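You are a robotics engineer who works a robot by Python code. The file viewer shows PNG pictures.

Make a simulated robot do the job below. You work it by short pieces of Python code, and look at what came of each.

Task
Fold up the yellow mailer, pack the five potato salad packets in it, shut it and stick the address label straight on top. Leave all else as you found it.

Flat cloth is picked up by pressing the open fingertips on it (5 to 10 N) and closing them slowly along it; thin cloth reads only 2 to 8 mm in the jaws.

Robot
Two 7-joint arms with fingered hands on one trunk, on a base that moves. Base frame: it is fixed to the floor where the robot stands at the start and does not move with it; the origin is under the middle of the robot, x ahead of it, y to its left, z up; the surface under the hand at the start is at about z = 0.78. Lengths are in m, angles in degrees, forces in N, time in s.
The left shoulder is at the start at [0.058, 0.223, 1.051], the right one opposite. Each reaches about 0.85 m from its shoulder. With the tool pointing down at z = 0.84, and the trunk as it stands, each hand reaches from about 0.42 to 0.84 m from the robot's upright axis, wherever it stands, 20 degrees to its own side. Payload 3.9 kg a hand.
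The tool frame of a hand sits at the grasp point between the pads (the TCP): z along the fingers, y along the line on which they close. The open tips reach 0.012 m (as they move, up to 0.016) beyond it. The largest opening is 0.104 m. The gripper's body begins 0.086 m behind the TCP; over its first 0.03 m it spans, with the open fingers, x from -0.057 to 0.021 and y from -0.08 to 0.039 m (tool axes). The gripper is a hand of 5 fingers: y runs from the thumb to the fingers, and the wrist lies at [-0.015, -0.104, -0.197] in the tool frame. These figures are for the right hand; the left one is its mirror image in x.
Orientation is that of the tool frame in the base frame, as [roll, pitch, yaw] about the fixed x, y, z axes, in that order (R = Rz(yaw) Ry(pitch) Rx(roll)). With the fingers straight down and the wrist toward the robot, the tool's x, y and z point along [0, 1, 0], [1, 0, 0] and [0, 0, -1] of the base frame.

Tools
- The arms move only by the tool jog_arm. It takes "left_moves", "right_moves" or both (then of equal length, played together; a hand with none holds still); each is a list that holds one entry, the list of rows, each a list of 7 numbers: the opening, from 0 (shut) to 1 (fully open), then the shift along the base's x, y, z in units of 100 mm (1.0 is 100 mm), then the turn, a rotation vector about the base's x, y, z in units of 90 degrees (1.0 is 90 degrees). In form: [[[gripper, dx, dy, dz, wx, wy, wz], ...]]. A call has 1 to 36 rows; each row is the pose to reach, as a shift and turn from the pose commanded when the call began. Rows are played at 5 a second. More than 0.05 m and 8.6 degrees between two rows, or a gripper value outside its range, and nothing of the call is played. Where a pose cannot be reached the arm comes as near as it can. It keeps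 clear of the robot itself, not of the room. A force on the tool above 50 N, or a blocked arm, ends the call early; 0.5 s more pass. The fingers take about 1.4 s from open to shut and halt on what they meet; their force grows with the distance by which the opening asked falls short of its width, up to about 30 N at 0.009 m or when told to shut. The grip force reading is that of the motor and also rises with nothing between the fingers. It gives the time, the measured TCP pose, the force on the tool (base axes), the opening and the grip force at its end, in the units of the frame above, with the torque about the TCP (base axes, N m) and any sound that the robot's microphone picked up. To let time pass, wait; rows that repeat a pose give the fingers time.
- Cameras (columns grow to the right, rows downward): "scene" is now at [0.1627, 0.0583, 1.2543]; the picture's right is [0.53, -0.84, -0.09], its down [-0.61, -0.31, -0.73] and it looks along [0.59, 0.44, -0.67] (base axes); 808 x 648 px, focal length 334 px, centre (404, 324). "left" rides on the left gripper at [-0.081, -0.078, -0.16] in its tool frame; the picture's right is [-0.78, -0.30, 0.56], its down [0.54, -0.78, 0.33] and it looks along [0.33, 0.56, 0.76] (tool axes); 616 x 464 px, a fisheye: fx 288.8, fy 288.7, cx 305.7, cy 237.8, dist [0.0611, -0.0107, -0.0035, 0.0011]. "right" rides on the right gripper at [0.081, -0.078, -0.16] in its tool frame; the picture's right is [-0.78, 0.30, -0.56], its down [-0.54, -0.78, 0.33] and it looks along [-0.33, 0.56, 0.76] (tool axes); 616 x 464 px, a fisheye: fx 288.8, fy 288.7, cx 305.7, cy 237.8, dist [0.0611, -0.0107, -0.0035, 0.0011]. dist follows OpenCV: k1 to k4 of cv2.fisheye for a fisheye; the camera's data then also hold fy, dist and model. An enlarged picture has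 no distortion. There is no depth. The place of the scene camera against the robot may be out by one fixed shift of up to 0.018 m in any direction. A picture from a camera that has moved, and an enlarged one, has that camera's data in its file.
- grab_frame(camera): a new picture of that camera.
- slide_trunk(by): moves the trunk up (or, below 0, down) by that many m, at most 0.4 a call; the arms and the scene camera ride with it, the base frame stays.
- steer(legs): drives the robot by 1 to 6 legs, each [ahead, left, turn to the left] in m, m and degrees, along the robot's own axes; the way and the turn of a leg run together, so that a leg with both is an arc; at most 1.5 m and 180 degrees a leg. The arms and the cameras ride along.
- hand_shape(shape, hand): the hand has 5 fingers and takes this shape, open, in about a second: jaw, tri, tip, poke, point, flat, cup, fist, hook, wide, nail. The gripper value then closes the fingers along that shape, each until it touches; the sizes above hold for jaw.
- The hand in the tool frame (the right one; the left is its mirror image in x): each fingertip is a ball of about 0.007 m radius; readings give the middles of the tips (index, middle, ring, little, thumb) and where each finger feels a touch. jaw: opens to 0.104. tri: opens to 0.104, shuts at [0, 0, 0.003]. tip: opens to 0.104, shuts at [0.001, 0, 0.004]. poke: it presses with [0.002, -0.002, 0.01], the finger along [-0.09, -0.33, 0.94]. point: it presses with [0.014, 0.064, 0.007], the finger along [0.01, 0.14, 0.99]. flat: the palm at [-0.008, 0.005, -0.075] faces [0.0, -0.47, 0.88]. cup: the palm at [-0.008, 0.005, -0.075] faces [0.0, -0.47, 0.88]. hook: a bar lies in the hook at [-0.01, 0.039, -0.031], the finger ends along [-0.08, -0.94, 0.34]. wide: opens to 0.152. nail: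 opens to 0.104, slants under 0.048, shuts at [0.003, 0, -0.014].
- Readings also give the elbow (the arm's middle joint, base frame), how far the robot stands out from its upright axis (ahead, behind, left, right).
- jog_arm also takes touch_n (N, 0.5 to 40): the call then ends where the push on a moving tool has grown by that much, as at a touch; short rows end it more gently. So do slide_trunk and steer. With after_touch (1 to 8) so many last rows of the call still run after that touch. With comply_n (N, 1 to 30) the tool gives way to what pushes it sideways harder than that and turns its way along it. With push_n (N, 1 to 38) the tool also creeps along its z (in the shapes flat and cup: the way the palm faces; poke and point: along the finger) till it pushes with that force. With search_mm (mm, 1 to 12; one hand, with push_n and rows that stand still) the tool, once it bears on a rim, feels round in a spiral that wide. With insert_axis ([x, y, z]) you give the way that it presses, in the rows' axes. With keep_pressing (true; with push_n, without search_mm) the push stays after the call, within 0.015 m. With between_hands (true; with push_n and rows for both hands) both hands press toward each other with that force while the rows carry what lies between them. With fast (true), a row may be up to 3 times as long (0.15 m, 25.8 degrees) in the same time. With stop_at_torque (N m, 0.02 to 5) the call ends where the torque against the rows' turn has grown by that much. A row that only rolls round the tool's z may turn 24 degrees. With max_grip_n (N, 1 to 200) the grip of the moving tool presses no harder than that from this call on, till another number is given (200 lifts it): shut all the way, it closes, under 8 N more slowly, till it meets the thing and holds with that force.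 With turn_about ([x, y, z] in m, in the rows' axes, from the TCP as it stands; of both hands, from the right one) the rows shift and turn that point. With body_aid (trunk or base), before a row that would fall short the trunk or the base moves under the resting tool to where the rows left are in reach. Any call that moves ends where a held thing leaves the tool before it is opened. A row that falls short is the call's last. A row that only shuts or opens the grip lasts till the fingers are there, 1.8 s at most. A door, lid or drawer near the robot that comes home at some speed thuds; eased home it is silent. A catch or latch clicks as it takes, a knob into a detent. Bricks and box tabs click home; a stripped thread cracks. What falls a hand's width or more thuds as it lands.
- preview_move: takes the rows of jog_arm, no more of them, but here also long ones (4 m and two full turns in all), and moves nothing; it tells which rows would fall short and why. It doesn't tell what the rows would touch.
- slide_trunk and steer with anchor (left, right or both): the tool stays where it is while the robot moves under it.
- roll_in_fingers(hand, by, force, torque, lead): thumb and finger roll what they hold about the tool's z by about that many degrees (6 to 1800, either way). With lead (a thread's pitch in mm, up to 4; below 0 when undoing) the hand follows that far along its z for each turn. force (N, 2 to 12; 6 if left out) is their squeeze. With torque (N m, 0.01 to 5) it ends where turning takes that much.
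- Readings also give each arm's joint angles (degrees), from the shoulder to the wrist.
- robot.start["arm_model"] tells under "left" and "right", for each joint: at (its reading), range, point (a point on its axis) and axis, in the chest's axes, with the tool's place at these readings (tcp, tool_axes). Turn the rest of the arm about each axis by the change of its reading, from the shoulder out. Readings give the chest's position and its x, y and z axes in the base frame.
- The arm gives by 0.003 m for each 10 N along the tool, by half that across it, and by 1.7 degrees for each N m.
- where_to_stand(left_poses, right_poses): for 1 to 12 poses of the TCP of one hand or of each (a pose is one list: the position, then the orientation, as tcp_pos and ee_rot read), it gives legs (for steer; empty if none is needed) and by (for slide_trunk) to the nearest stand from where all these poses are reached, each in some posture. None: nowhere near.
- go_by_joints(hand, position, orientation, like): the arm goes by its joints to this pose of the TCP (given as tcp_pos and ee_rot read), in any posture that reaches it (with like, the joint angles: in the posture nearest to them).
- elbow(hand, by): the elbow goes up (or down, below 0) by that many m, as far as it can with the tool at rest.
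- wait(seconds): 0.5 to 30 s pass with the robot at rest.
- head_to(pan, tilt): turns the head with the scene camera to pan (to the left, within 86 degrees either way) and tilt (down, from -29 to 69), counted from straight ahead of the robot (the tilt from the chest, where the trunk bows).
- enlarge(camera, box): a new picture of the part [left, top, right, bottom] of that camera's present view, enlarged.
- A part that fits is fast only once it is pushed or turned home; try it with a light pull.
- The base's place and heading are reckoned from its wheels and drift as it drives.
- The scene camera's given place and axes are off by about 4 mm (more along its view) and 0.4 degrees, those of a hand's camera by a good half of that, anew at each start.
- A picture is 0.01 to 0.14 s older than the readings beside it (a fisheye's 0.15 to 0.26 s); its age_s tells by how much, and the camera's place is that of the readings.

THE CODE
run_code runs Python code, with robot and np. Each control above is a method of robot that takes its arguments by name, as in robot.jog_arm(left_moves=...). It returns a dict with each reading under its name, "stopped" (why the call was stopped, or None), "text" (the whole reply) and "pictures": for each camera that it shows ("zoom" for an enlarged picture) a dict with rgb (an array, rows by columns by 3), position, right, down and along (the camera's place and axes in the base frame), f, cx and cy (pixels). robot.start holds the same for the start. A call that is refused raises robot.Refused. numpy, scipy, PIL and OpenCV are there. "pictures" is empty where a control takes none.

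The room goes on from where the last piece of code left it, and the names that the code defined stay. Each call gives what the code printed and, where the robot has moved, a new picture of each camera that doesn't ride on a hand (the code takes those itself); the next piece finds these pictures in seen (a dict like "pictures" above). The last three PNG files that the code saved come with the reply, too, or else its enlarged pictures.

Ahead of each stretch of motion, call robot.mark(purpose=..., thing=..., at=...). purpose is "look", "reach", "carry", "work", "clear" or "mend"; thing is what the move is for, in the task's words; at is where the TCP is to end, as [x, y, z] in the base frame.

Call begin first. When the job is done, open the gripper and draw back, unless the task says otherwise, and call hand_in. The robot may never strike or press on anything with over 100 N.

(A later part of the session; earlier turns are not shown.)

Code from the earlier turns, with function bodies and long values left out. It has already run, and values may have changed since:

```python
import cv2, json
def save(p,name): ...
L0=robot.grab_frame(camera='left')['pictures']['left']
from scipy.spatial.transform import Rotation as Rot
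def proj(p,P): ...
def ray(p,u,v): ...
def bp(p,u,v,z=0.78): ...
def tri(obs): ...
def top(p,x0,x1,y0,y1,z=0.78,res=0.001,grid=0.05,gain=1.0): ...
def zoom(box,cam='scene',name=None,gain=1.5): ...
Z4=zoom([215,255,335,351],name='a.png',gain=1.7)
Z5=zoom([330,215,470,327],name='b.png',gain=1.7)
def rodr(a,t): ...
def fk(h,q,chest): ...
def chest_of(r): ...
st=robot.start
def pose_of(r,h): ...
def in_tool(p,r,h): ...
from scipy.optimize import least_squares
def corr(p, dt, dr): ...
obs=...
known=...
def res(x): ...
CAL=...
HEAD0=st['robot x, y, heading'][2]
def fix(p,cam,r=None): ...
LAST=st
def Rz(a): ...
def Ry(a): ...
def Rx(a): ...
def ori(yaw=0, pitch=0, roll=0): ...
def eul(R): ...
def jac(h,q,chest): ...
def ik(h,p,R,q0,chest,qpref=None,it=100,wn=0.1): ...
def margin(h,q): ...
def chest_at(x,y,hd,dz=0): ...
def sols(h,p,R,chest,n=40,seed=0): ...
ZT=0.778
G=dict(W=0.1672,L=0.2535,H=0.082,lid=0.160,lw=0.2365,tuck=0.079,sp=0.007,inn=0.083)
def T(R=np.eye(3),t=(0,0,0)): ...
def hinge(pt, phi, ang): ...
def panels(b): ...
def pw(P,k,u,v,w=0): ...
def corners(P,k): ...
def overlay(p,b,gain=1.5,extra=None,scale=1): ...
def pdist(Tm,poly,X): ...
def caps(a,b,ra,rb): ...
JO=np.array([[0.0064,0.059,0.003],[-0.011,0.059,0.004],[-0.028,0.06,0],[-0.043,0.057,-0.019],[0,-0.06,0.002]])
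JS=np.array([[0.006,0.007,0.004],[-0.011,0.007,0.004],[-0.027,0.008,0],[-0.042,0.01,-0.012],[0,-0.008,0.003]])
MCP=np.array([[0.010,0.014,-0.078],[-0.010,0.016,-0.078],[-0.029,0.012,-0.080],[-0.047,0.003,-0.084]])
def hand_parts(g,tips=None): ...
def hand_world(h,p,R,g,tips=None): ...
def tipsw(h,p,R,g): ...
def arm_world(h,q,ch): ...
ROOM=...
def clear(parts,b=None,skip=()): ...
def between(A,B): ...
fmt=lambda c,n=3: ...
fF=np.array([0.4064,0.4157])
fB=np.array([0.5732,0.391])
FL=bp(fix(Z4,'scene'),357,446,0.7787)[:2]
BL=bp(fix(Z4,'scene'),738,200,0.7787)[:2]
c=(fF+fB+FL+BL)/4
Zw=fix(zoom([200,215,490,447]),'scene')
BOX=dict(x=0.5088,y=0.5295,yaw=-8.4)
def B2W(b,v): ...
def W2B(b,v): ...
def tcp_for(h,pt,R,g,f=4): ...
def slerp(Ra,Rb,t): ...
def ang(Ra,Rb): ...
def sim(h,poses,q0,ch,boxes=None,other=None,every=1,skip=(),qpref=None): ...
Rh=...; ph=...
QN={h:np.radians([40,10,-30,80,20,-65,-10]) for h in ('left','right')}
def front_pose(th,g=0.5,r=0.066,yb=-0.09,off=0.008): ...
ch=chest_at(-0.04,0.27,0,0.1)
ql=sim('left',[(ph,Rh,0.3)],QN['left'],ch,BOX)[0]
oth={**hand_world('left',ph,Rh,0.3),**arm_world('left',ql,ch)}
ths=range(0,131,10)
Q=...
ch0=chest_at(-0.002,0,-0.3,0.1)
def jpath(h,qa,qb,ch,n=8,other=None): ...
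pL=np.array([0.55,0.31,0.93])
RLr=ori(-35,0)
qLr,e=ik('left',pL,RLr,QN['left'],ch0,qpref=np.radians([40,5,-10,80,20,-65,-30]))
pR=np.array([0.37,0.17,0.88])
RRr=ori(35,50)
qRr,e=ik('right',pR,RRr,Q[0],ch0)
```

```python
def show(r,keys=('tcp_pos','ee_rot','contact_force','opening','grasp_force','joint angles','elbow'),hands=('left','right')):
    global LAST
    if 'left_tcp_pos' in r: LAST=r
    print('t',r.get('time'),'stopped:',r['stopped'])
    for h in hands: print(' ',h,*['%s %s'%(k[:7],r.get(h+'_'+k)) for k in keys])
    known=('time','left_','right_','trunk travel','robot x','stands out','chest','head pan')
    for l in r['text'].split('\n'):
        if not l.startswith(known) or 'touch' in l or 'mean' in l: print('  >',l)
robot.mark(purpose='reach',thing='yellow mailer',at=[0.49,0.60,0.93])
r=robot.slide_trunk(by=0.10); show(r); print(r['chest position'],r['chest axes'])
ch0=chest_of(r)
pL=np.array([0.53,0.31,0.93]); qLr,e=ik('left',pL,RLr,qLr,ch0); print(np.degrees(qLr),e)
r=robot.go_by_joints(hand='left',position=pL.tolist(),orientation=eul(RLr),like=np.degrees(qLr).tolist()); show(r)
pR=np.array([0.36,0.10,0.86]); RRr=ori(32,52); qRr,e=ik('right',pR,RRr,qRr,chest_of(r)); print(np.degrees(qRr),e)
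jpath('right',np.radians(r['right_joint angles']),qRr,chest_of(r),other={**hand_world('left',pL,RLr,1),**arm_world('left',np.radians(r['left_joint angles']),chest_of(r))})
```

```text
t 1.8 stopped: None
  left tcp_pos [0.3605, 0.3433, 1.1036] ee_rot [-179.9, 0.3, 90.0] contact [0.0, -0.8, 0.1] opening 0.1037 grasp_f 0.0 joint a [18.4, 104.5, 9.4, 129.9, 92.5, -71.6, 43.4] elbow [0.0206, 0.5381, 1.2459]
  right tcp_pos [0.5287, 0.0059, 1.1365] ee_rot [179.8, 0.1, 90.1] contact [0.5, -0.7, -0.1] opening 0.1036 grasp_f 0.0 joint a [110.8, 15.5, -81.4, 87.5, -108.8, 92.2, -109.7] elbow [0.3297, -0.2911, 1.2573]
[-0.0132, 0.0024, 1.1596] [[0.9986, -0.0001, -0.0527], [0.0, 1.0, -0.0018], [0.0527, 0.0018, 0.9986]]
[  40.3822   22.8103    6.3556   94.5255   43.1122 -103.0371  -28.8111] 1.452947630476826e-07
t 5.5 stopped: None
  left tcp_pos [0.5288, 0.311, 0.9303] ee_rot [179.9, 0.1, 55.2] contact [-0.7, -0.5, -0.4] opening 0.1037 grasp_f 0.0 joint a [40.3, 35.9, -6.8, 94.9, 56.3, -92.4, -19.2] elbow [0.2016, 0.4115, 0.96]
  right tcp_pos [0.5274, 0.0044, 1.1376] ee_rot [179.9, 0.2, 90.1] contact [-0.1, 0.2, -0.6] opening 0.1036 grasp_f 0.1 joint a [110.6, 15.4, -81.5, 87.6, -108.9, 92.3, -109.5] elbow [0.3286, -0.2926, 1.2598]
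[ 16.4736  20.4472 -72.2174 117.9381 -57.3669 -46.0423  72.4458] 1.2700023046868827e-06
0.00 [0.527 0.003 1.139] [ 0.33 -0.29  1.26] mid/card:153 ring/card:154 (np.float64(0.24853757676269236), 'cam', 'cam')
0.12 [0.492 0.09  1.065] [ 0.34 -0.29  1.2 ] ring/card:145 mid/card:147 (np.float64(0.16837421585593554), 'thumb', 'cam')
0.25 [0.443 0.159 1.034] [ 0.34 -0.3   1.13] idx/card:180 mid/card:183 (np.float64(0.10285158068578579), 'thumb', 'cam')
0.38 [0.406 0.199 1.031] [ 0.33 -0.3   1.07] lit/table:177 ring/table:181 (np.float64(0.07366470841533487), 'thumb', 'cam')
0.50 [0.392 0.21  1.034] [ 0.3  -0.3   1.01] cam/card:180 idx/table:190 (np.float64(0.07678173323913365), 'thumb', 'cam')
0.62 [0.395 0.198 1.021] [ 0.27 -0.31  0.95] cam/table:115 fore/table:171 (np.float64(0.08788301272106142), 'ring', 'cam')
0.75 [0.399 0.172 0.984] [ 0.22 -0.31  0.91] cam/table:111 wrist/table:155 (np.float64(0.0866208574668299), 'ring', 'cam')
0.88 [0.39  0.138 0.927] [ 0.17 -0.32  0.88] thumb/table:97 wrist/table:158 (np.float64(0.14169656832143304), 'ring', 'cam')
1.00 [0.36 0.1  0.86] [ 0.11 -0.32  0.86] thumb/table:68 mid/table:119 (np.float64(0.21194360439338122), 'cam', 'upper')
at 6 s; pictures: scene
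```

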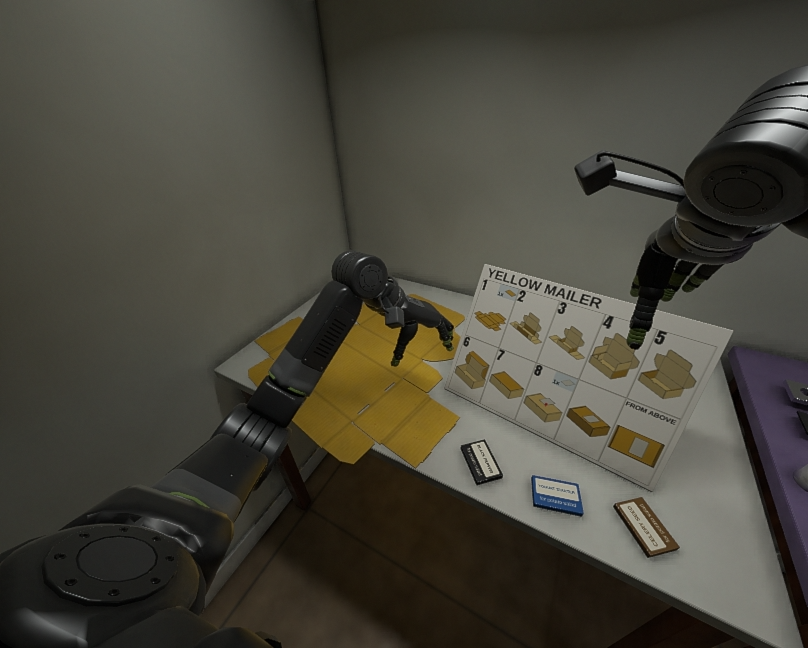

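```python
def grab(cam): return fix(robot.grab_frame(camera=cam)['pictures'][cam],cam)
def up(p,s=2,gain=1.2): return np.clip(cv2.resize(p['rgb'],None,fx=s,fy=s,interpolation=cv2.INTER_CUBIC).astype(float)*gain,0,255).astype(np.uint8)
L1=grab('left'); R1=grab('right'); save(up(L1),'a.png'); save(up(R1),'b.png')
Zcard=zoom([440,255,740,495],name='c.png',gain=1.6)
```

```text
at 6 s; pictures: a.png, b.png, c.png
```

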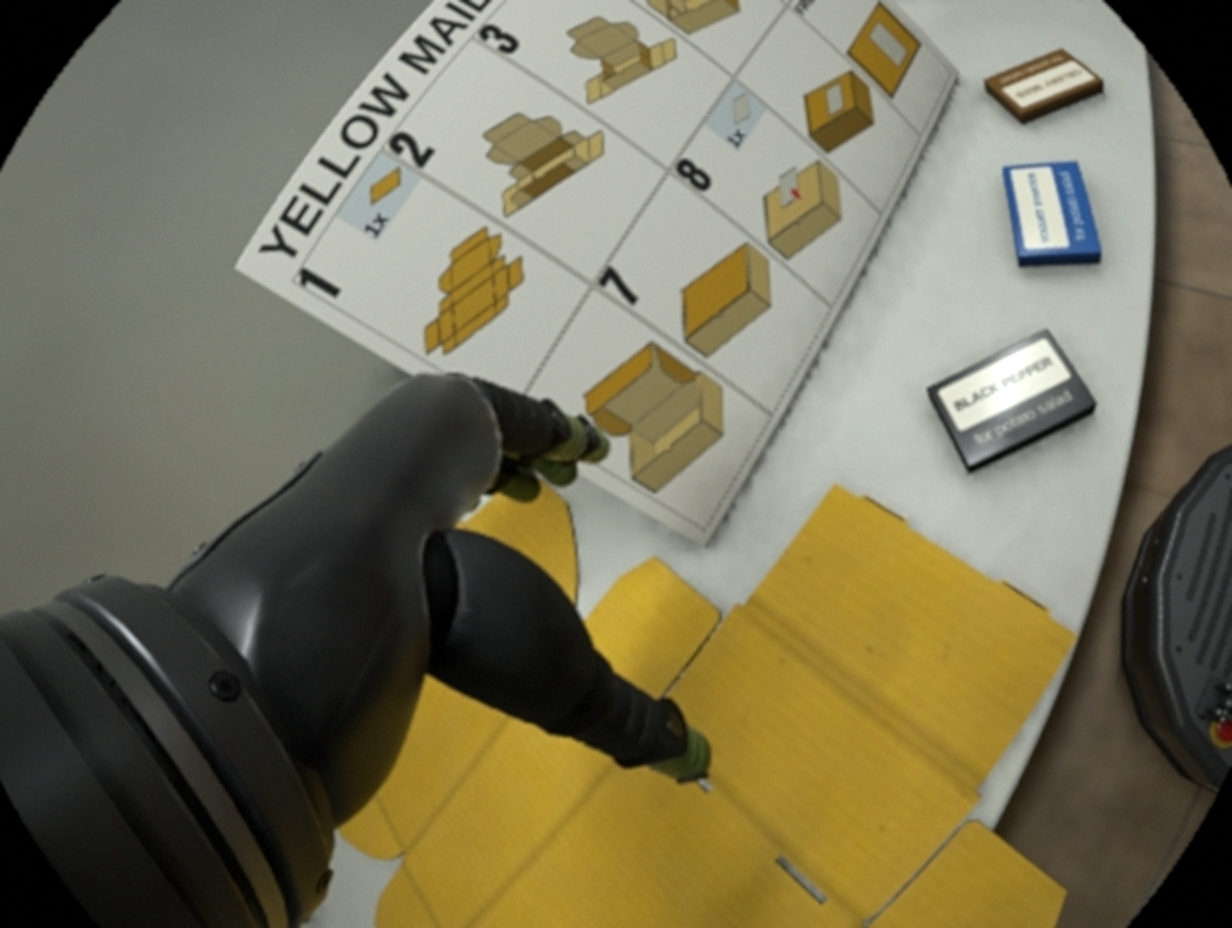

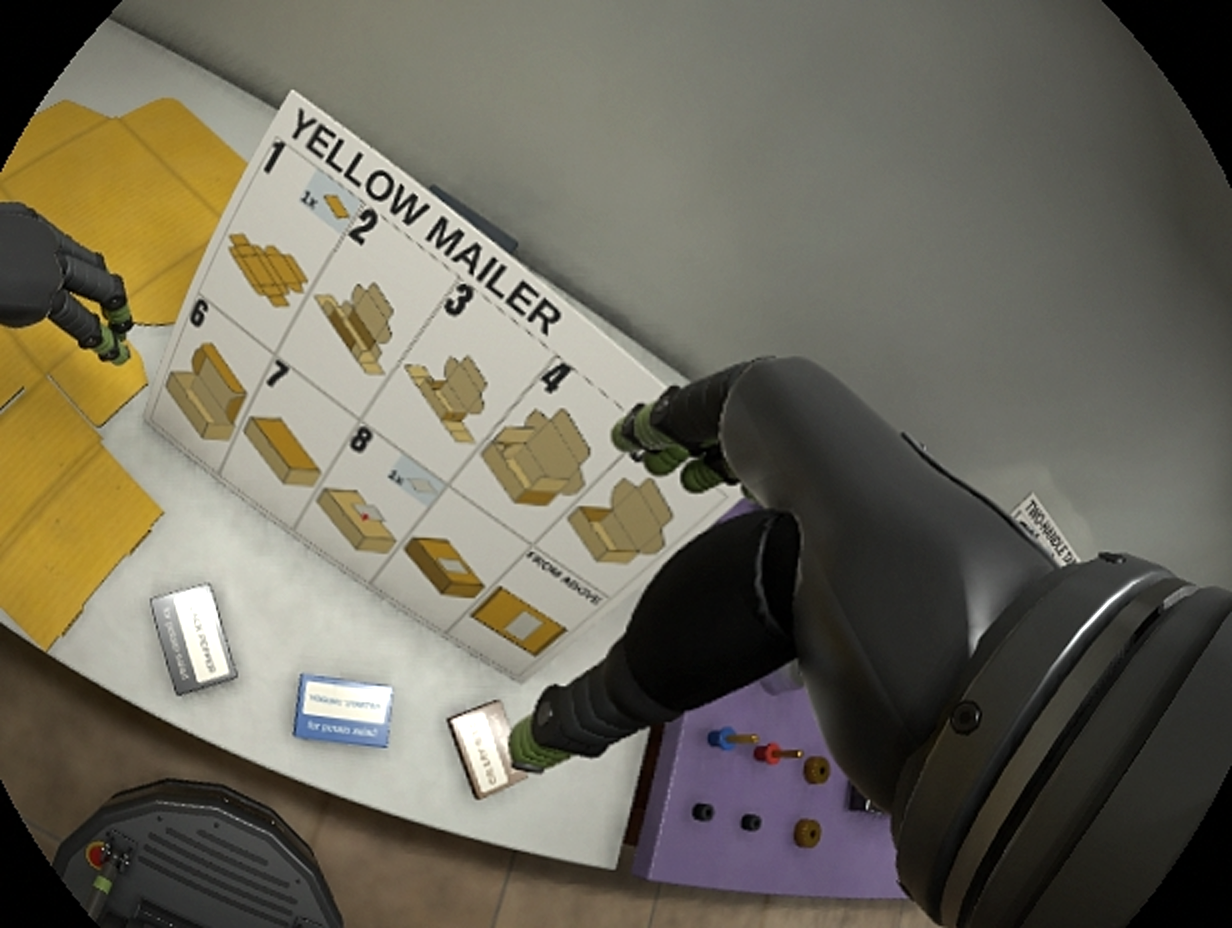

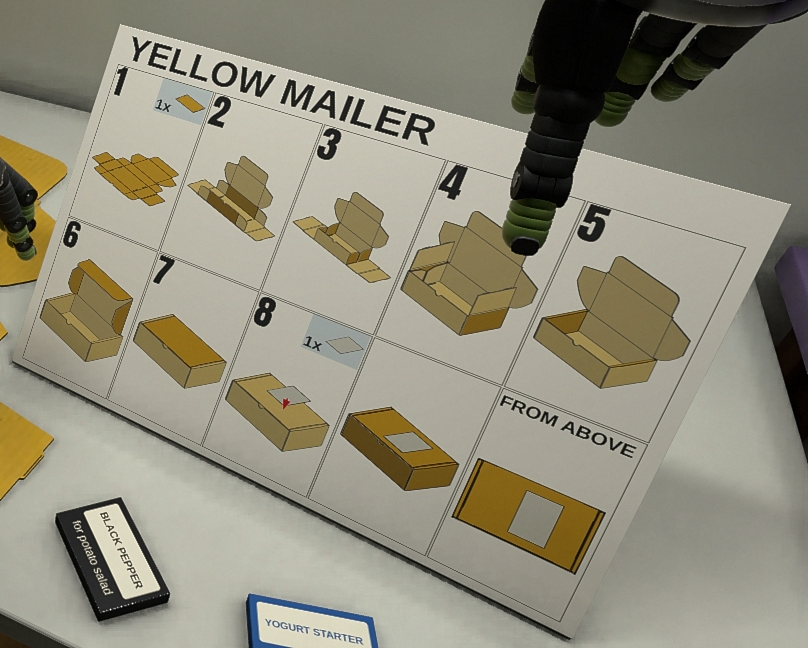

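```python
robot.mark(purpose='look',thing='floor beside the robot',at=LAST['left_tcp_pos'])
r=robot.head_to(pan=86,tilt=45); show(r,hands=()); print(r['stands out'])
S=robot.grab_frame(camera='scene')['pictures']['scene']; save(up(S,1,2.2),'a.png')
```

```text
t 7.1 stopped: None
[0.612, 0.38, 0.485, 0.355]
at 7 s; pictures: scene, a.png
```

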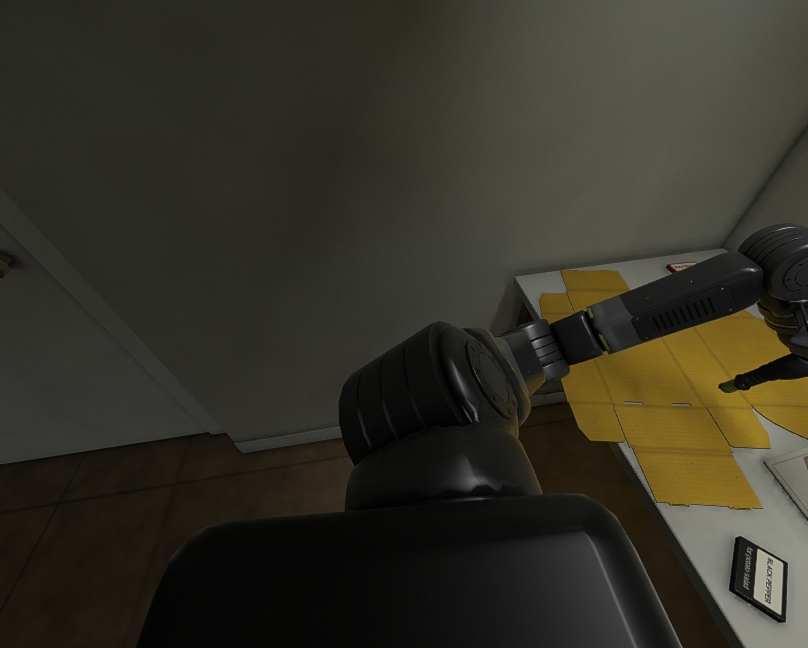

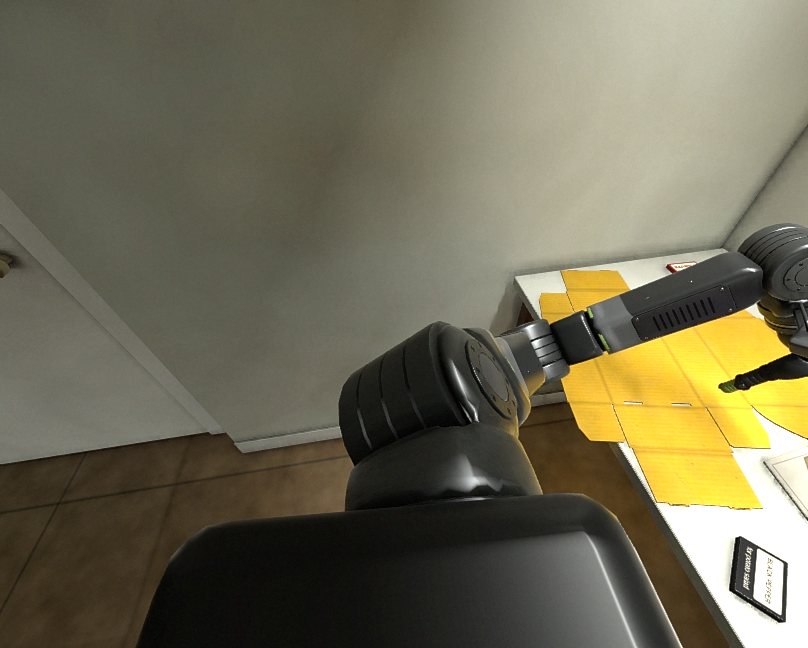

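```python
robot.mark(purpose='reach',thing='yellow mailer',at=[0.52,0.585,0.93])
r=robot.steer(legs=[[-0.01,0.272,0]]); show(r); print(r['robot x, y, heading'],r['stands out'])
r=robot.head_to(pan=22,tilt=48); show(r,hands=())
R2=grab('right'); L2=grab('left'); save(up(R2),'a.png'); save(up(L2),'b.png')
```

```text
t 9.9 stopped: None
  left tcp_pos [0.5218, 0.5804, 0.9298] ee_rot [-180.0, 0.1, 55.0] contact [0.3, 0.1, 0.2] opening 0.1037 grasp_f 0.0 joint a [40.3, 35.9, -6.8, 94.9, 56.2, -92.4, -19.1] elbow [0.1939, 0.6825, 0.9602]
  right tcp_pos [0.5168, 0.2759, 1.1387] ee_rot [179.8, 0.0, 89.8] contact [-0.4, -0.3, 0.4] opening 0.1036 grasp_f 0.0 joint a [110.6, 15.4, -81.5, 87.6, -108.9, 92.2, -109.5] elbow [0.3177, -0.0186, 1.2603]
[-0.0133, 0.2719, -0.1] [0.612, 0.38, 0.484, 0.355]
t 11.6 stopped: None
at 12 s; pictures: scene, a.png, b.png
```

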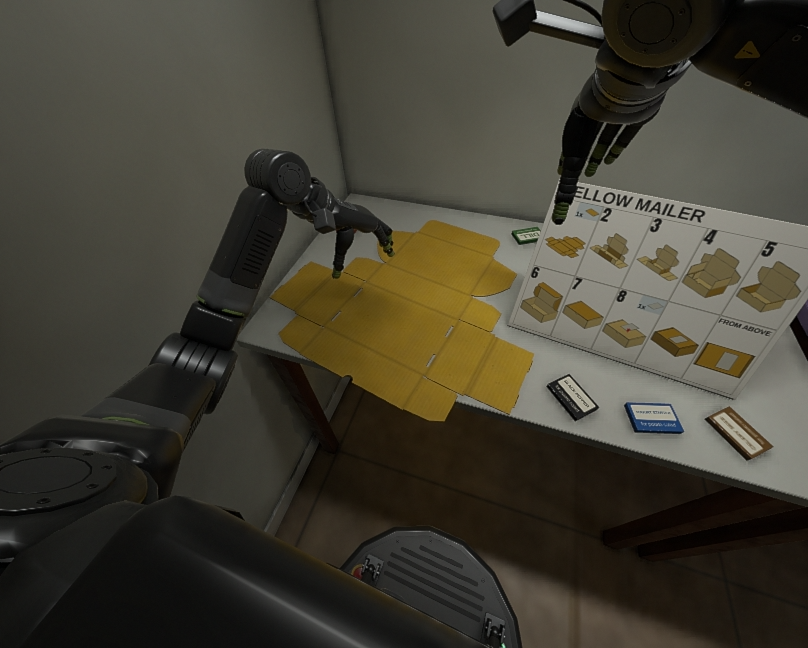

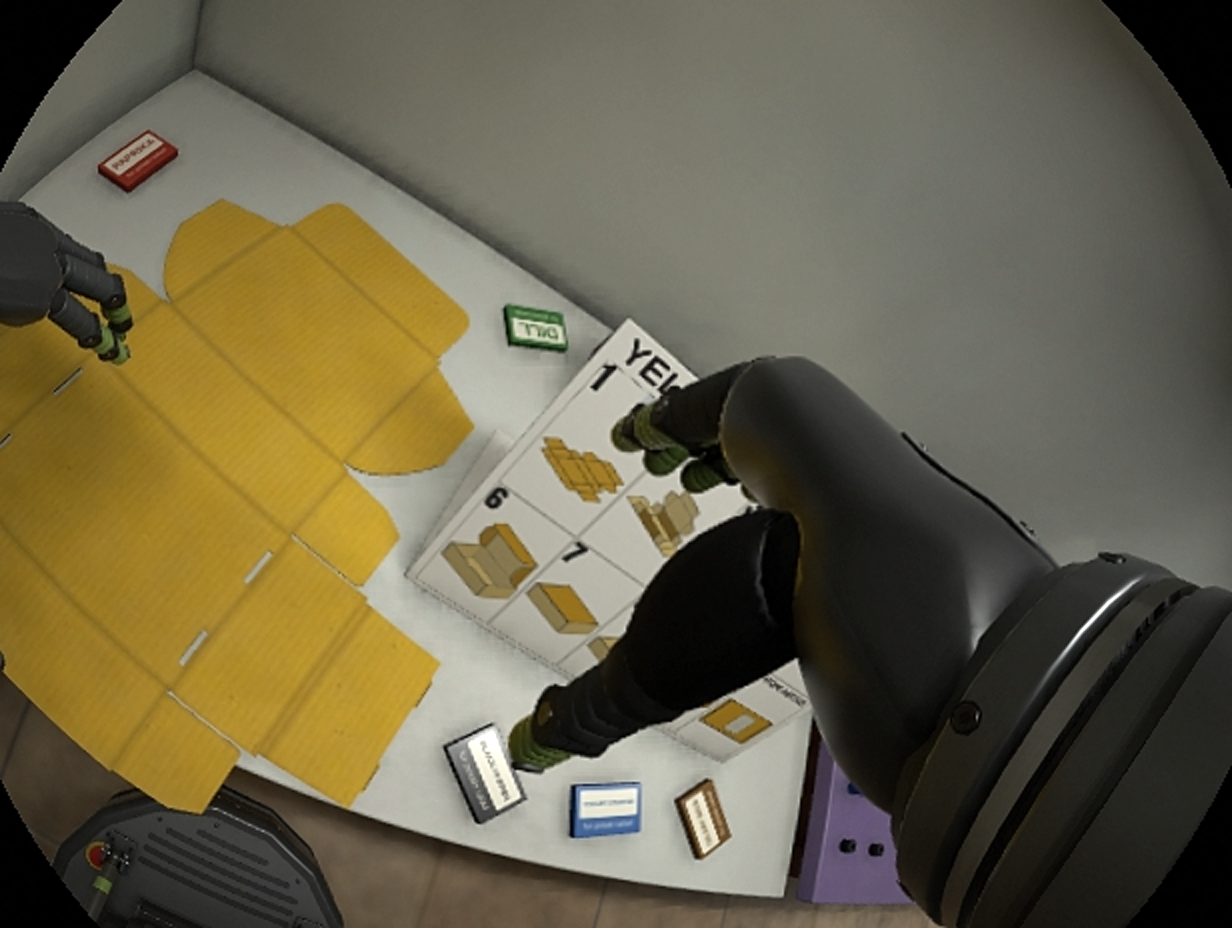

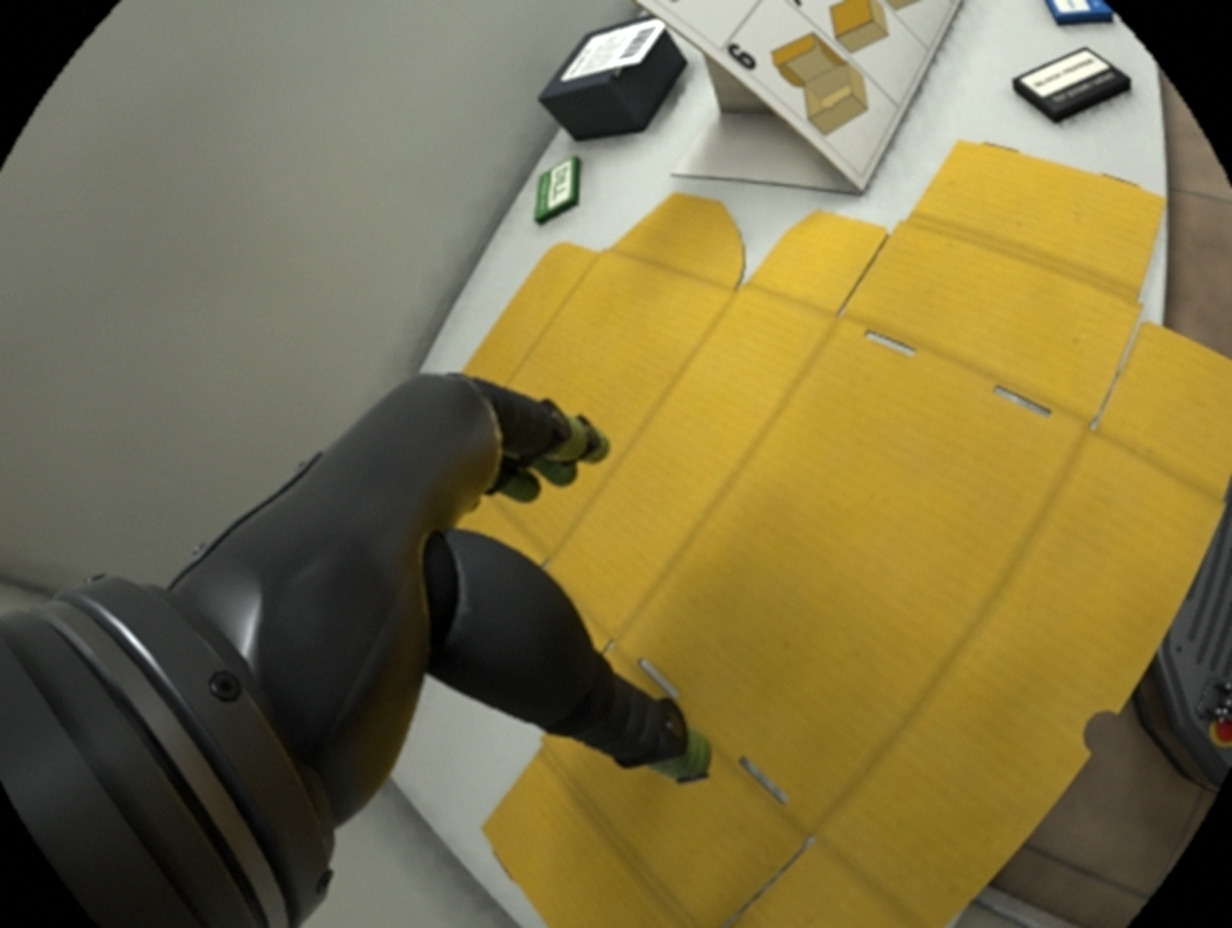

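```python
ZP=fix(zoom([255,0,365,110],cam='left',name='a.png',gain=1.3),'left')
Zs=fix(zoom([255,200,545,432]),'scene'); save(overlay(Zs,BOX),'b.png')
save(overlay(R2,BOX,1.1,scale=2),'c.png')
```

```text
at 12 s; pictures: a.png, b.png, c.png
```

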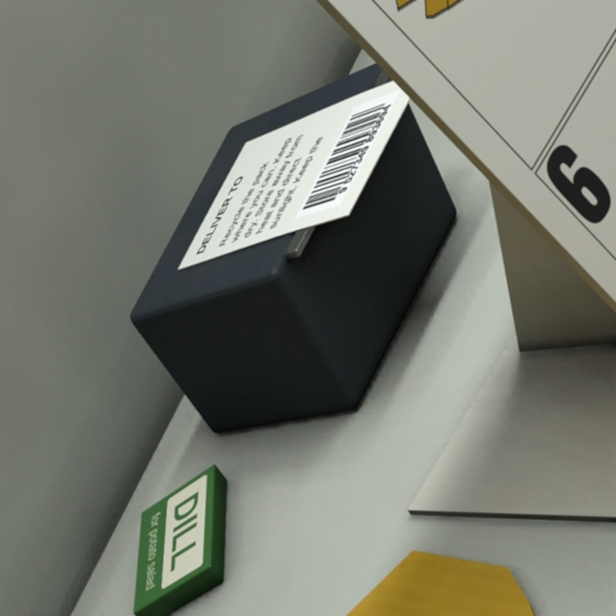

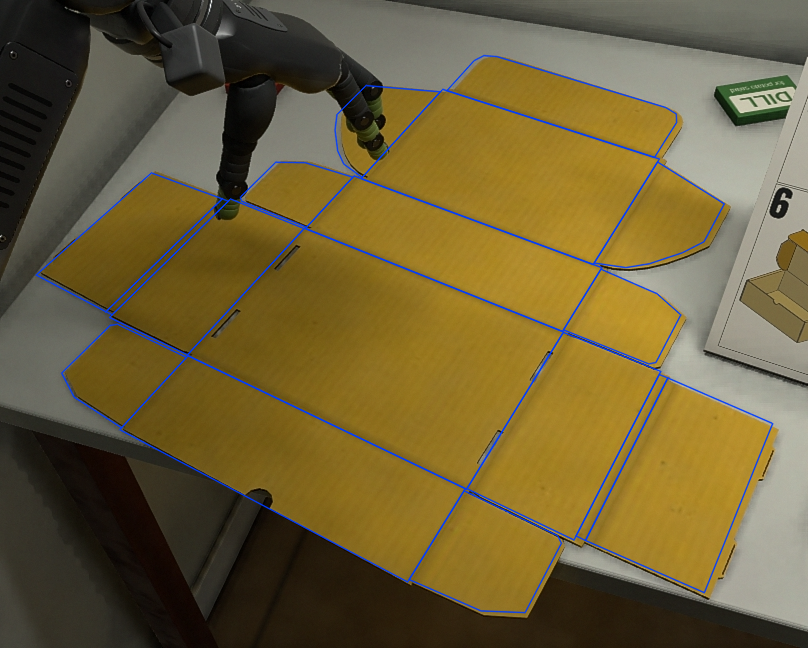

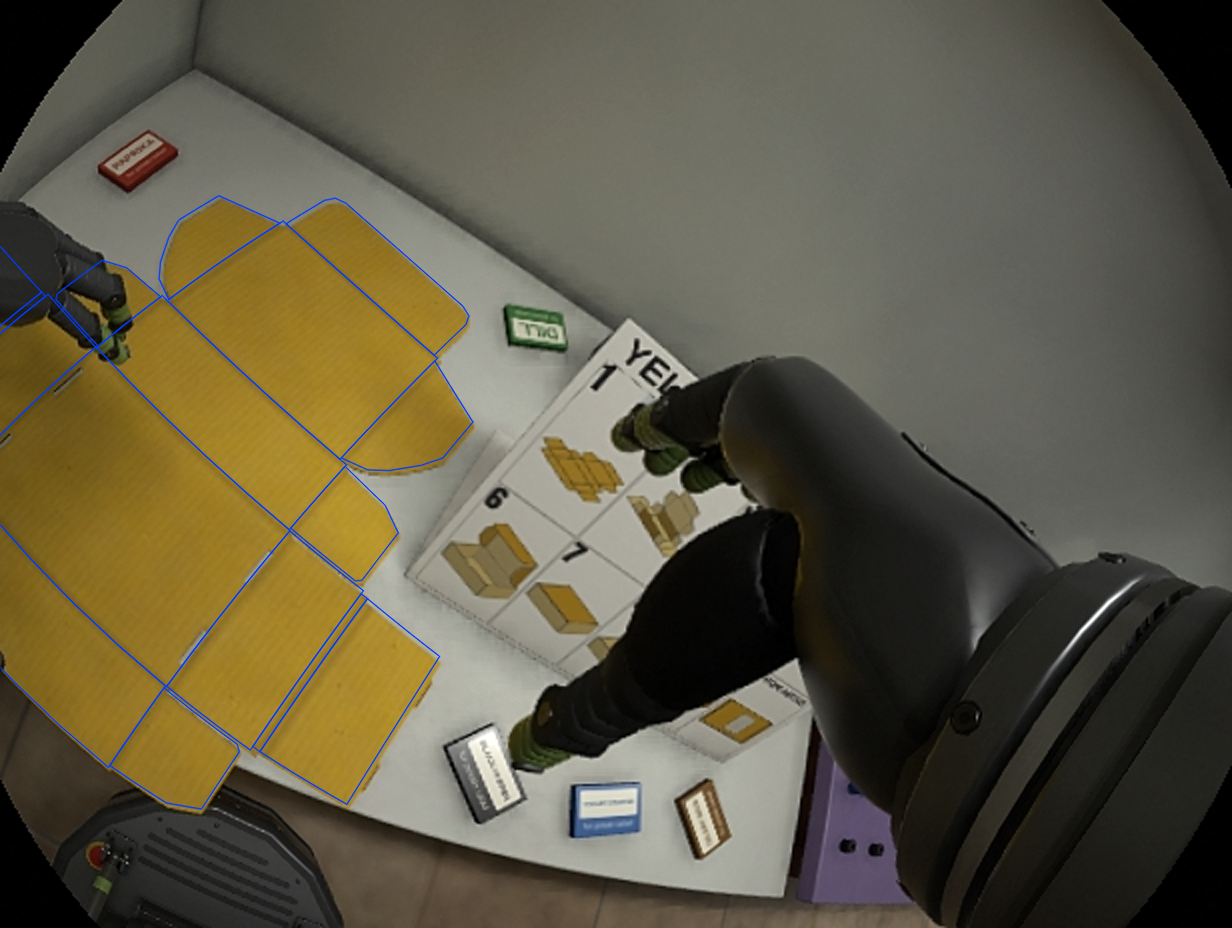

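```python
CMD={}
def sync(h=None):
    for k in ([h] if h else ['left','right']):
        p,R=pose_of(LAST,k); g=CMD[k][2] if k in CMD else 1.0; CMD[k]=(p,R,g)
def dense(h,wps,v=0.035,w=7.0,start=None):
    # wps: (p,R,g[,n]); None keeps the former value
    cur=start or CMD[h]; out=[]
    for wp in wps:
        p=cur[0] if wp[0] is None else np.array(wp[0],float); R=cur[1] if wp[1] is None else wp[1]; g=cur[2] if wp[2] is None else wp[2]
        n=wp[3] if len(wp)>3 else max(1,int(np.ceil(max(np.linalg.norm(p-cur[0])/v,ang(cur[1],R)/w)-1e-6)))
        for i in range(1,n+1): out.append((cur[0]+(p-cur[0])*i/n,slerp(cur[1],R,i/n),cur[2]+(g-cur[2])*i/n))
        cur=(p,R,g)
    return out
def torows(h,poses):
    p0,R0_,_=CMD[h]
    return [[[float(np.clip(g,0,1))]+((p-p0)*10).tolist()+(Rot.from_matrix(R@R0_.T).as_rotvec()/(np.pi/2)).tolist() for p,R,g in poses]]
LOG=[]
def play(left=None,right=None,quiet=False,**kw):
    n=max(len(x) for x in (left,right) if x)
    P={h:(list(x)+[x[-1]]*(n-len(x))) for h,x in (('left',left),('right',right)) if x}
    k=int(np.ceil(n/36)); per=int(np.ceil(n/k))
    for a in range(0,n,per):
        r=robot.jog_arm(**{h+'_moves':torows(h,x[a:a+per]) for h,x in P.items()},**kw); LOG.append(r['text'])
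        global LAST; LAST=r; bad=False
        for h,x in P.items():
            CMD[h]=x[a:a+per][-1]; p,R=pose_of(r,h); d=np.linalg.norm(p-CMD[h][0])
            if r['stopped'] or kw.get('push_n') or kw.get('comply_n') or d>0.008 or ang(R,CMD[h][1])>3:
                if not quiet: print('  [%s off target by %.1f mm %.1f deg -> resync]'%(h,d*1000,ang(R,CMD[h][1])))
                sync(h); bad=True
        if bad and a+per<n: print('  [rest not played]'); break
    if not quiet: show(r,hands=tuple(P))
    return r
def prev(left=None,right=None):
    kw={}
    for h,x in (('left',left),('right',right)):
        if x:
            idx=np.unique(np.round(np.linspace(0,len(x)-1,min(36,len(x)))).astype(int)); kw[h+'_moves']=torows(h,[x[i] for i in idx])
    print('\n'.join(l for l in robot.preview_move(**kw)['text'].split('\n') if 'fingertips' not in l))
def qnow(h): return np.radians(LAST[h+'_joint angles'])
def body(h,pose=None):
    p,R,g=pose or CMD[h]; return {**hand_world(h,p,R,g),**arm_world(h,qnow(h),chest_of(LAST))}
def ftips(h,r=None):
    r=r or LAST; p,R=pose_of(r,h); return np.array(r[h+'_fingertips'])@R.T+p
sync()
pR=np.array([0.335,0.38,0.845]); RRr=ori(32,55); qRr,e=ik('right',pR,RRr,qRr,chest_of(LAST)); print(np.degrees(qRr),e)
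jpath('right',qnow('right'),qRr,chest_of(LAST),other=body('left'))
robot.mark(purpose='reach',thing="mailer's front wall",at=pR.tolist())
r=robot.go_by_joints(hand='right',position=pR.tolist(),orientation=eul(RRr),like=np.degrees(qRr).tolist()); show(r); sync()
ph=B2W(BOX,[0.035,0.070,0.012]); Rh=ori(-40,0)
robot.mark(purpose='work',thing="mailer's base (hold it down)",at=ph.tolist())
r=play(left=dense('left',[(ph+[0,0,0.018],Rh,0.3,6)]))
print(LAST['left_fingertips'])
```

```text
[ 12.8185  19.0606 -72.8407 113.9569 -68.9098 -43.4498  80.0412] 1.8927106768876906e-07
0.00 [0.515 0.272 1.138] [ 0.32 -0.02  1.26] mid/card:178 ring/card:179 (np.float64(0.2481721989195453), 'cam', 'cam')
0.12 [0.487 0.358 1.061] [ 0.33 -0.02  1.19] ring/card:168 lit/card:170 (np.float64(0.1706996958485772), 'thumb', 'cam')
0.25 [0.443 0.426 1.022] [ 0.33 -0.03  1.12] ring/table:181 lit/table:182 (np.float64(0.105800988985015), 'thumb', 'cam')
0.38 [0.408 0.467 1.011] [ 0.32 -0.03  1.06] lit/table:157 ring/table:160 (np.float64(0.07533965231963899), 'thumb', 'cam')
0.50 [0.391 0.481 1.005] [ 0.29 -0.03  1.  ] idx/table:162 mid/table:167 (np.float64(0.08099331712849286), 'thumb', 'cam')
0.62 [0.386 0.473 0.988] [ 0.25 -0.03  0.94] cam/table:91 wrist/table:150 (np.float64(0.10292329873271555), 'ring', 'fore')
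0.75 [0.381 0.45  0.953] [ 0.2  -0.04  0.9 ] cam/table:95 wrist/table:134 (np.float64(0.1092096695881857), 'ring', 'cam')
0.88 [0.366 0.418 0.902] [ 0.14 -0.04  0.87] thumb/table:73 wrist/table:140 (np.float64(0.1543231439919347), 'ring', 'cam')
1.00 [0.335 0.38  0.845] [ 0.07 -0.04  0.85] thumb/table:67 mid/table:106 (np.float64(0.21781856985259512), 'cam', 'upper')
t 16.5 stopped: None
  left tcp_pos [0.5198, 0.5818, 0.9308] ee_rot [-180.0, 0.1, 55.0] contact [-0.3, -1.4, 0.2] opening 0.1037 grasp_f 0.0 joint a [40.3, 35.8, -6.9, 94.7, 56.2, -92.3, -19.3] elbow [0.1927, 0.6849, 0.9607]
  right tcp_pos [0.3359, 0.3813, 0.8448] ee_rot [125.1, 0.0, 122.0] contact [-0.5, -0.3, 0.3] opening 0.1039 grasp_f 0.1 joint a [11.1, 18.9, -70.9, 114.2, -69.2, -41.6, 79.3] elbow [0.0629, -0.0399, 0.848]
t 18.2 stopped: None
  left tcp_pos [0.5532, 0.5928, 0.8073] ee_rot [-179.8, -0.1, 50.0] contact [-0.4, 0.0, 1.0] opening 0.033 grasp_f 0.0 joint a [36.5, 31.8, -10.2, 75.9, 55.9, -76.9, -38.0] elbow [0.1882, 0.6645, 0.937]
  > left joints allow a turn about the tool's z of: [60.0, -180.0]
[[-0.006, 0.023, 0.0036], [0.0114, 0.0222, 0.0037], [0.0271, 0.0228, -0.0011], [0.0429, 0.0257, -0.0118], [0.0001, -0.0241, 0.0028]]
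at 18 s; pictures: scene
```

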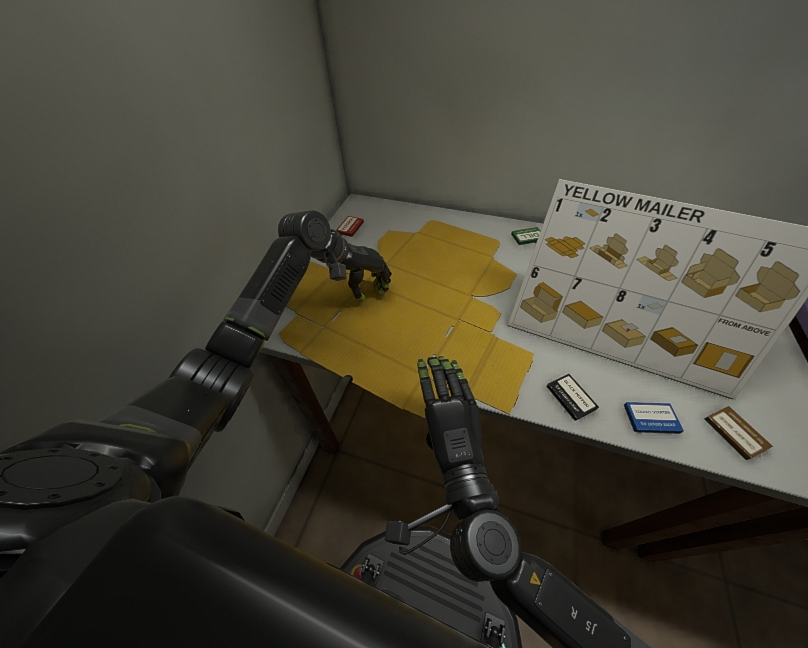

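```python
r=play(left=dense('left',[(ph+[0,0,0.004],None,None,2),(ph+[0,0,-0.012],None,None,8)]),touch_n=4)
print(r['text']); print(ftips('left'))
```

```text
[left off target by 17.6 mm 0.1 deg -> resync]
t 19.9 stopped: stopped in row 5 (left hand): the force on the tool changed by as much as was asked; the commanded pose now lies on the row's line, as far along as the tool got
  left tcp_pos [0.5542, 0.5942, 0.7966] ee_rot [-179.9, 0.0, 50.0] contact [0.3, 0.1, 0.2] opening 0.0318 grasp_f 0.0 joint a [36.1, 31.4, -10.2, 74.1, 56.2, -75.4, -39.5] elbow [0.186, 0.6631, 0.9348]
  > left_touch: [[-0.0094, 0.024, 0.0122], -, -, -, [-0.0033, -0.0267, 0.0122]]
  > left joints allow a turn about the tool's z of: [60.0, -180.0]
  > stopped in row 5 (left hand): the force on the tool changed by as much as was asked; the commanded pose now lies on the row's line, as far along as the tool got
time: 19.9
left_tcp_pos: [0.5542, 0.5942, 0.7966]
left_ee_rot: [-179.9, 0.0, 50.0]
left_contact_force: [0.3, 0.1, 0.2]
left_moment: [0.01, -0.01, 0.01]
left_opening: 0.0318
left_grasp_force: 0.0
left_shape: jaw
left_fingertips: [[-0.006, 0.023, 0.0036], [0.0114, 0.0222, 0.0037], [0.0271, 0.0228, -0.0011], [0.0429, 0.0257, -0.0118], [0.0001, -0.0227, 0.0031]]
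left_touch: [[-0.0094, 0.024, 0.0122], -, -, -, [-0.0033, -0.0267, 0.0122]]
left_joint angles: [36.1, 31.4, -10.2, 74.1, 56.2, -75.4, -39.5]
left_elbow: [0.186, 0.6631, 0.9348]
right_tcp_pos: [0.336, 0.3814, 0.8445]
right_ee_rot: [125.1, 0.0, 122.0]
right_contact_force: [-0.4, 0.3, -0.4]
right_moment: [0.05, 0.0, 0.05]
right_opening: 0.1039
right_grasp_force: 0.1
right_shape: jaw
right_fingertips: [[0.0064, 0.0578, 0.0032], [-0.0106, 0.0595, 0.0038], [-0.0277, 0.059, 0.0004], [-0.0431, 0.0576, -0.0191], [-0.0005, -0.0593, 0.002]]
right_joint angles: [11.1, 18.9, -70.9, 114.1, -69.2, -41.6, 79.3]
right_elbow: [0.0635, -0.0392, 0.8466]
left joints allow a turn about the tool's z of: [60.0, -180.0]
trunk travel left (down, up): [-0.276, 0.116]
robot x, y, heading: [-0.0134, 0.2718, -0.1]
stands out: [0.63, 0.381, 0.461, 0.376]
chest position: [-0.0275, 0.274, 1.1602]
chest axes: [[0.9987, -0.0046, -0.05], [0.0046, 1.0, -0.0012], [0.05, 0.0009, 0.9987]]
head pan, tilt: [22.0, 48.0]
stopped in row 5 (left hand): the force on the tool changed by as much as was asked; the commanded pose now lies on the row's line, as far along as the tool got
[[0.568  0.5748 0.793 ]
 [0.5785 0.5887 0.7929]
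 [0.5891 0.6003 0.7977]
 [0.6015 0.6105 0.8084]
 [0.5369 0.6089 0.7935]]
at 20 s; pictures: scene
```

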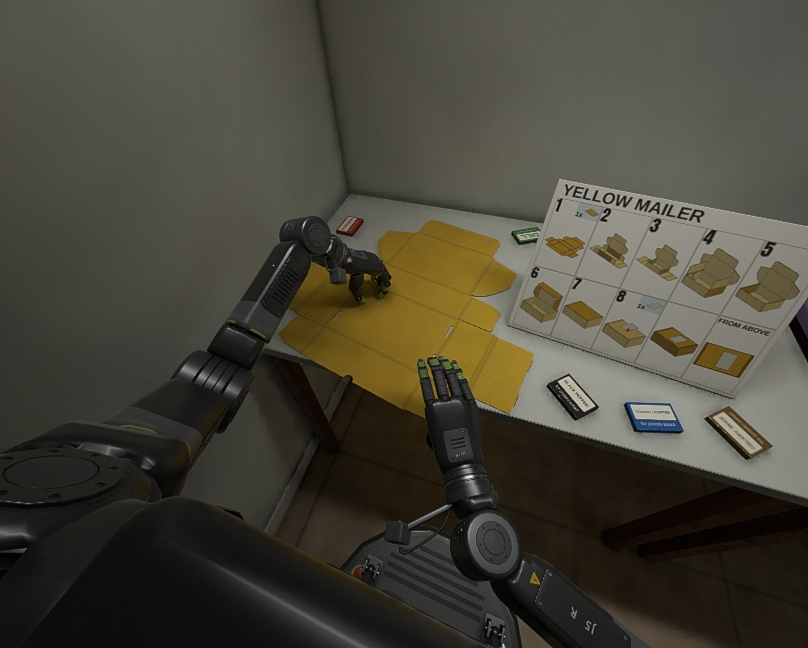

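```python
ZT=0.7822; ZS_=0.7842
def raw(p,cam,r):  # undo fix()
    dt,dr=CAL[cam]
    if cam=='scene': d=Rot.from_euler('z',r['robot x, y, heading'][2]-HEAD0,degrees=True).apply(dt)
    else: d=pose_of(r,cam)[1]@pose_of(st,cam)[1].T@dt
    return corr(p,-d,-dr)
rr2={'left_tcp_pos':[0,0,0],'left_ee_rot':[-180,0.1,55.0],'right_tcp_pos':[0,0,0],'right_ee_rot':[179.8,0,89.8],'robot x, y, heading':[0,0,-0.1]}
L2r=raw(L2,'left',rr2); R2r=raw(R2,'right',rr2); Zsr=raw(Zs,'scene',rr2)
h2=lambda u,v:((u+0.5)/2-0.5,(v+0.5)/2-0.5)
O=[]  # (name, cam, pic, u, v, session, toolR)
for k,v in obs.items():
    for c,p,u,vv in v: O.append((k,c,p,u,vv,0))
O+=[('baseFL','s',Z4,357,446,0),('baseBL','s',Z4,738,200,0),('innerFL','s',Z4,129,262,0),('lidFL','s',Z5,350,169,0),('wingL','s',Z5,203,158,0)]
for k,(u,v) in dict(baseBR=(840,315),baseFR=(1094,429),baseFL=(811,839),baseBL=(609,646),innerB1=(959,141),innerF1=(1163,197),earB_c=(818,211),earB_d=(886,229),innerBL=(483,828),wingR=(676,193)).items(): O.append((k,'l',L2r,*h2(u,v),1))
for k,(u,v) in dict(baseBR=(293,537),baseFR=(168,693),innerB1=(438,664),innerF1=(349,806),wingR=(473,427),wingL=(222,200),lidFL=(289,226),earFR_c=(202,812),earB_c=(398,538)).items(): O.append((k,'r',R2r,*h2(u,v),1))
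for k,(u,v) in dict(baseFL=(190,357),baseBL=(309,228),baseBR=(568,333),baseFR=(471,491),innerFL=(41,274),innerBL=(155,174),innerF1=(711,598),innerB1=(778,428),wingR=(730,207),lidFL=(447,92),earFR_c=(528,617),earB_c=(686,318)).items(): O.append((k,'s',Zsr,u,v,1))
nm=sorted(set(o_[0] for o_ in O)); Rl1=pose_of(rr2,'left')[1]@pose_of(st,'left')[1].T
def res2(x):
    C={'s':(x[0:3],x[3:6]),'l':(x[6:9],x[9:12]),'r':(x[12:15],x[15:18])}; r=[]
    for k,c,p,u,v,s in O:
        i=nm.index(k); P=np.r_[x[21+2*i:23+2*i],ZS_]
        if s==0: P=Rz(np.degrees(x[20]))@(P-[0,0.27,0])+[0,0.27,0]+[x[18],x[19],0]
        dt=Rl1@C[c][0] if (c=='l' and s==1) else C[c][0]
        r+=list((proj(corr(p,dt,C[c][1]),P)-[u,v])/p['f']/(0.003 if p.get('model') else 0.0015))
    for c,p,u,v,P in known: r+=list((proj(corr(p,*C[c]),P)-[u,v])/p['f']/0.006)
    r+=list(x[0:3]/0.012)+list(x[3:6]/0.005)+list(x[6:9]/0.002)+list(x[9:12]/0.004)+list(x[12:15]/0.002)+list(x[15:18]/0.004)+list(x[18:21]/[0.005,0.005,0.008])
    return np.array(r)
x0=np.r_[np.zeros(21),np.concatenate([[bp(o_[2],o_[3],o_[4])[:2] for o_ in O if o_[0]==k][0] for k in nm])]
sol=least_squares(res2,x0,loss='soft_l1'); x=sol.x
print(sol.cost,len(sol.fun), x[:6],x[6:12],x[12:18],x[18:21]); print(np.round(sol.fun,1))
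PT={k:x[21+2*i:23+2*i] for i,k in enumerate(nm)}
c=(PT['baseFL']+PT['baseFR']+PT['baseBL']+PT['baseBR'])/4; d=PT['innerFL']+PT['innerBL']-PT['innerB1']-PT['innerF1']; yaw=np.degrees(np.arctan2(d[1],d[0]))-90
BOX=dict(x=c[0],y=c[1],yaw=yaw); print(BOX)
for k in nm: print(k,W2B(BOX,np.r_[PT[k],0])[:2]*1000)
CAL={'scene':(x[0:3].copy(),x[3:6].copy()),'left':(x[6:9].copy(),x[9:12].copy()),'right':(x[12:15].copy(),x[15:18].copy())}
```

```text
27.841462847216206 153 [-0.0097  0.0034  0.0084 -0.0012  0.0001  0.0081] [ 0.0002 -0.0024  0.0002  0.0027 -0.0021 -0.0019] [ 0.0007 -0.0021  0.0008 -0.0055  0.0026 -0.0076] [0.001  0.0003 0.0007]
[-0.4  0.1  0.1  0.1  0.1 -0.1  1.5  0.3  0.2 -0.2 -0.2 -0.5 -0.2 -0.2 -1.  -0.7 -0.1  1.1 -0.  -0.8 -0.1 -3.4 -0.4  0.4  0.6  0.2 -0.5  1.2  0.6
 -0.1  0.4  0.4 -0.1  0.5 -0.3 -0.3 -0.1 -0.1  0.1 -0.  -0.5  0.6 -0.1 -0.4 -0.7 -0.4  0.4 -0.2  0.1 -0.1 -0.2 -0.6  0.3 -0.1 -0.1  0.9 -0.3  0.9
 -0.5  1.1 -0.4 -0.5  0.6  0.7  0.8 -0.5 -0.1  0.2  2.1  0.8  0.   0.6  0.1  0.2 -0.1  0.8 -0.5  0.3 -0.1 -0.9  0.5 -1.3  1.2 -0.4  0.   1.3  1.1
  1.1  0.6 -0.6 -0.9 -0.3 -0.1  0.4  1.1  0.3  0.5 -1.1 -0.5 -0.4  0.4  0.8  0.2  0.9 -0.2  0.2  0.8 -0.1  0.1 -0.7 -0.2  0.5 -0.4  0.1  0.9 -0.8
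  0.1  0.1 -0.5 -0.2 -0.6 -0.8 -0.5 -0.3 -0.2 -0.2 -0.1  0.4  0.7 -2.4 -0.2  0.7 -0.8  0.3  0.7 -0.2  0.   1.6  0.1 -1.2  0.1  0.7 -0.5 -0.5  0.4
 -1.1  0.4 -1.4  0.6 -1.9  0.2  0.1  0.1]
{'x': np.float64(0.5043874916800997), 'y': np.float64(0.5221250342675591), 'yaw': np.float64(-8.852101285238106)}
baseBL [ 83.8042 126.8603]
baseBR [  82.6619 -126.2741]
baseFL [-83.0303 126.038 ]
baseFR [ -83.4358 -126.6242]
earB_c [ 144.3596 -201.3074]
earB_d [  87.9814 -201.2446]
earFR_b [-158.5959 -176.6385]
earFR_c [-146.4092 -201.4736]
fwTR [-164.4381 -125.9351]
innerB1 [  74.3219 -297.2829]
innerBL [ 74.5514 295.1523]
innerF1 [ -75.6272 -298.3412]
innerFL [-75.8567 296.6495]
lidFL [320.1355 114.9536]
outerF [ -83.0359 -210.6029]
wingL [288.5438 188.4237]
wingR [ 288.2847 -190.4394]
at 20 s; pictures: none, as the robot has not moved
```

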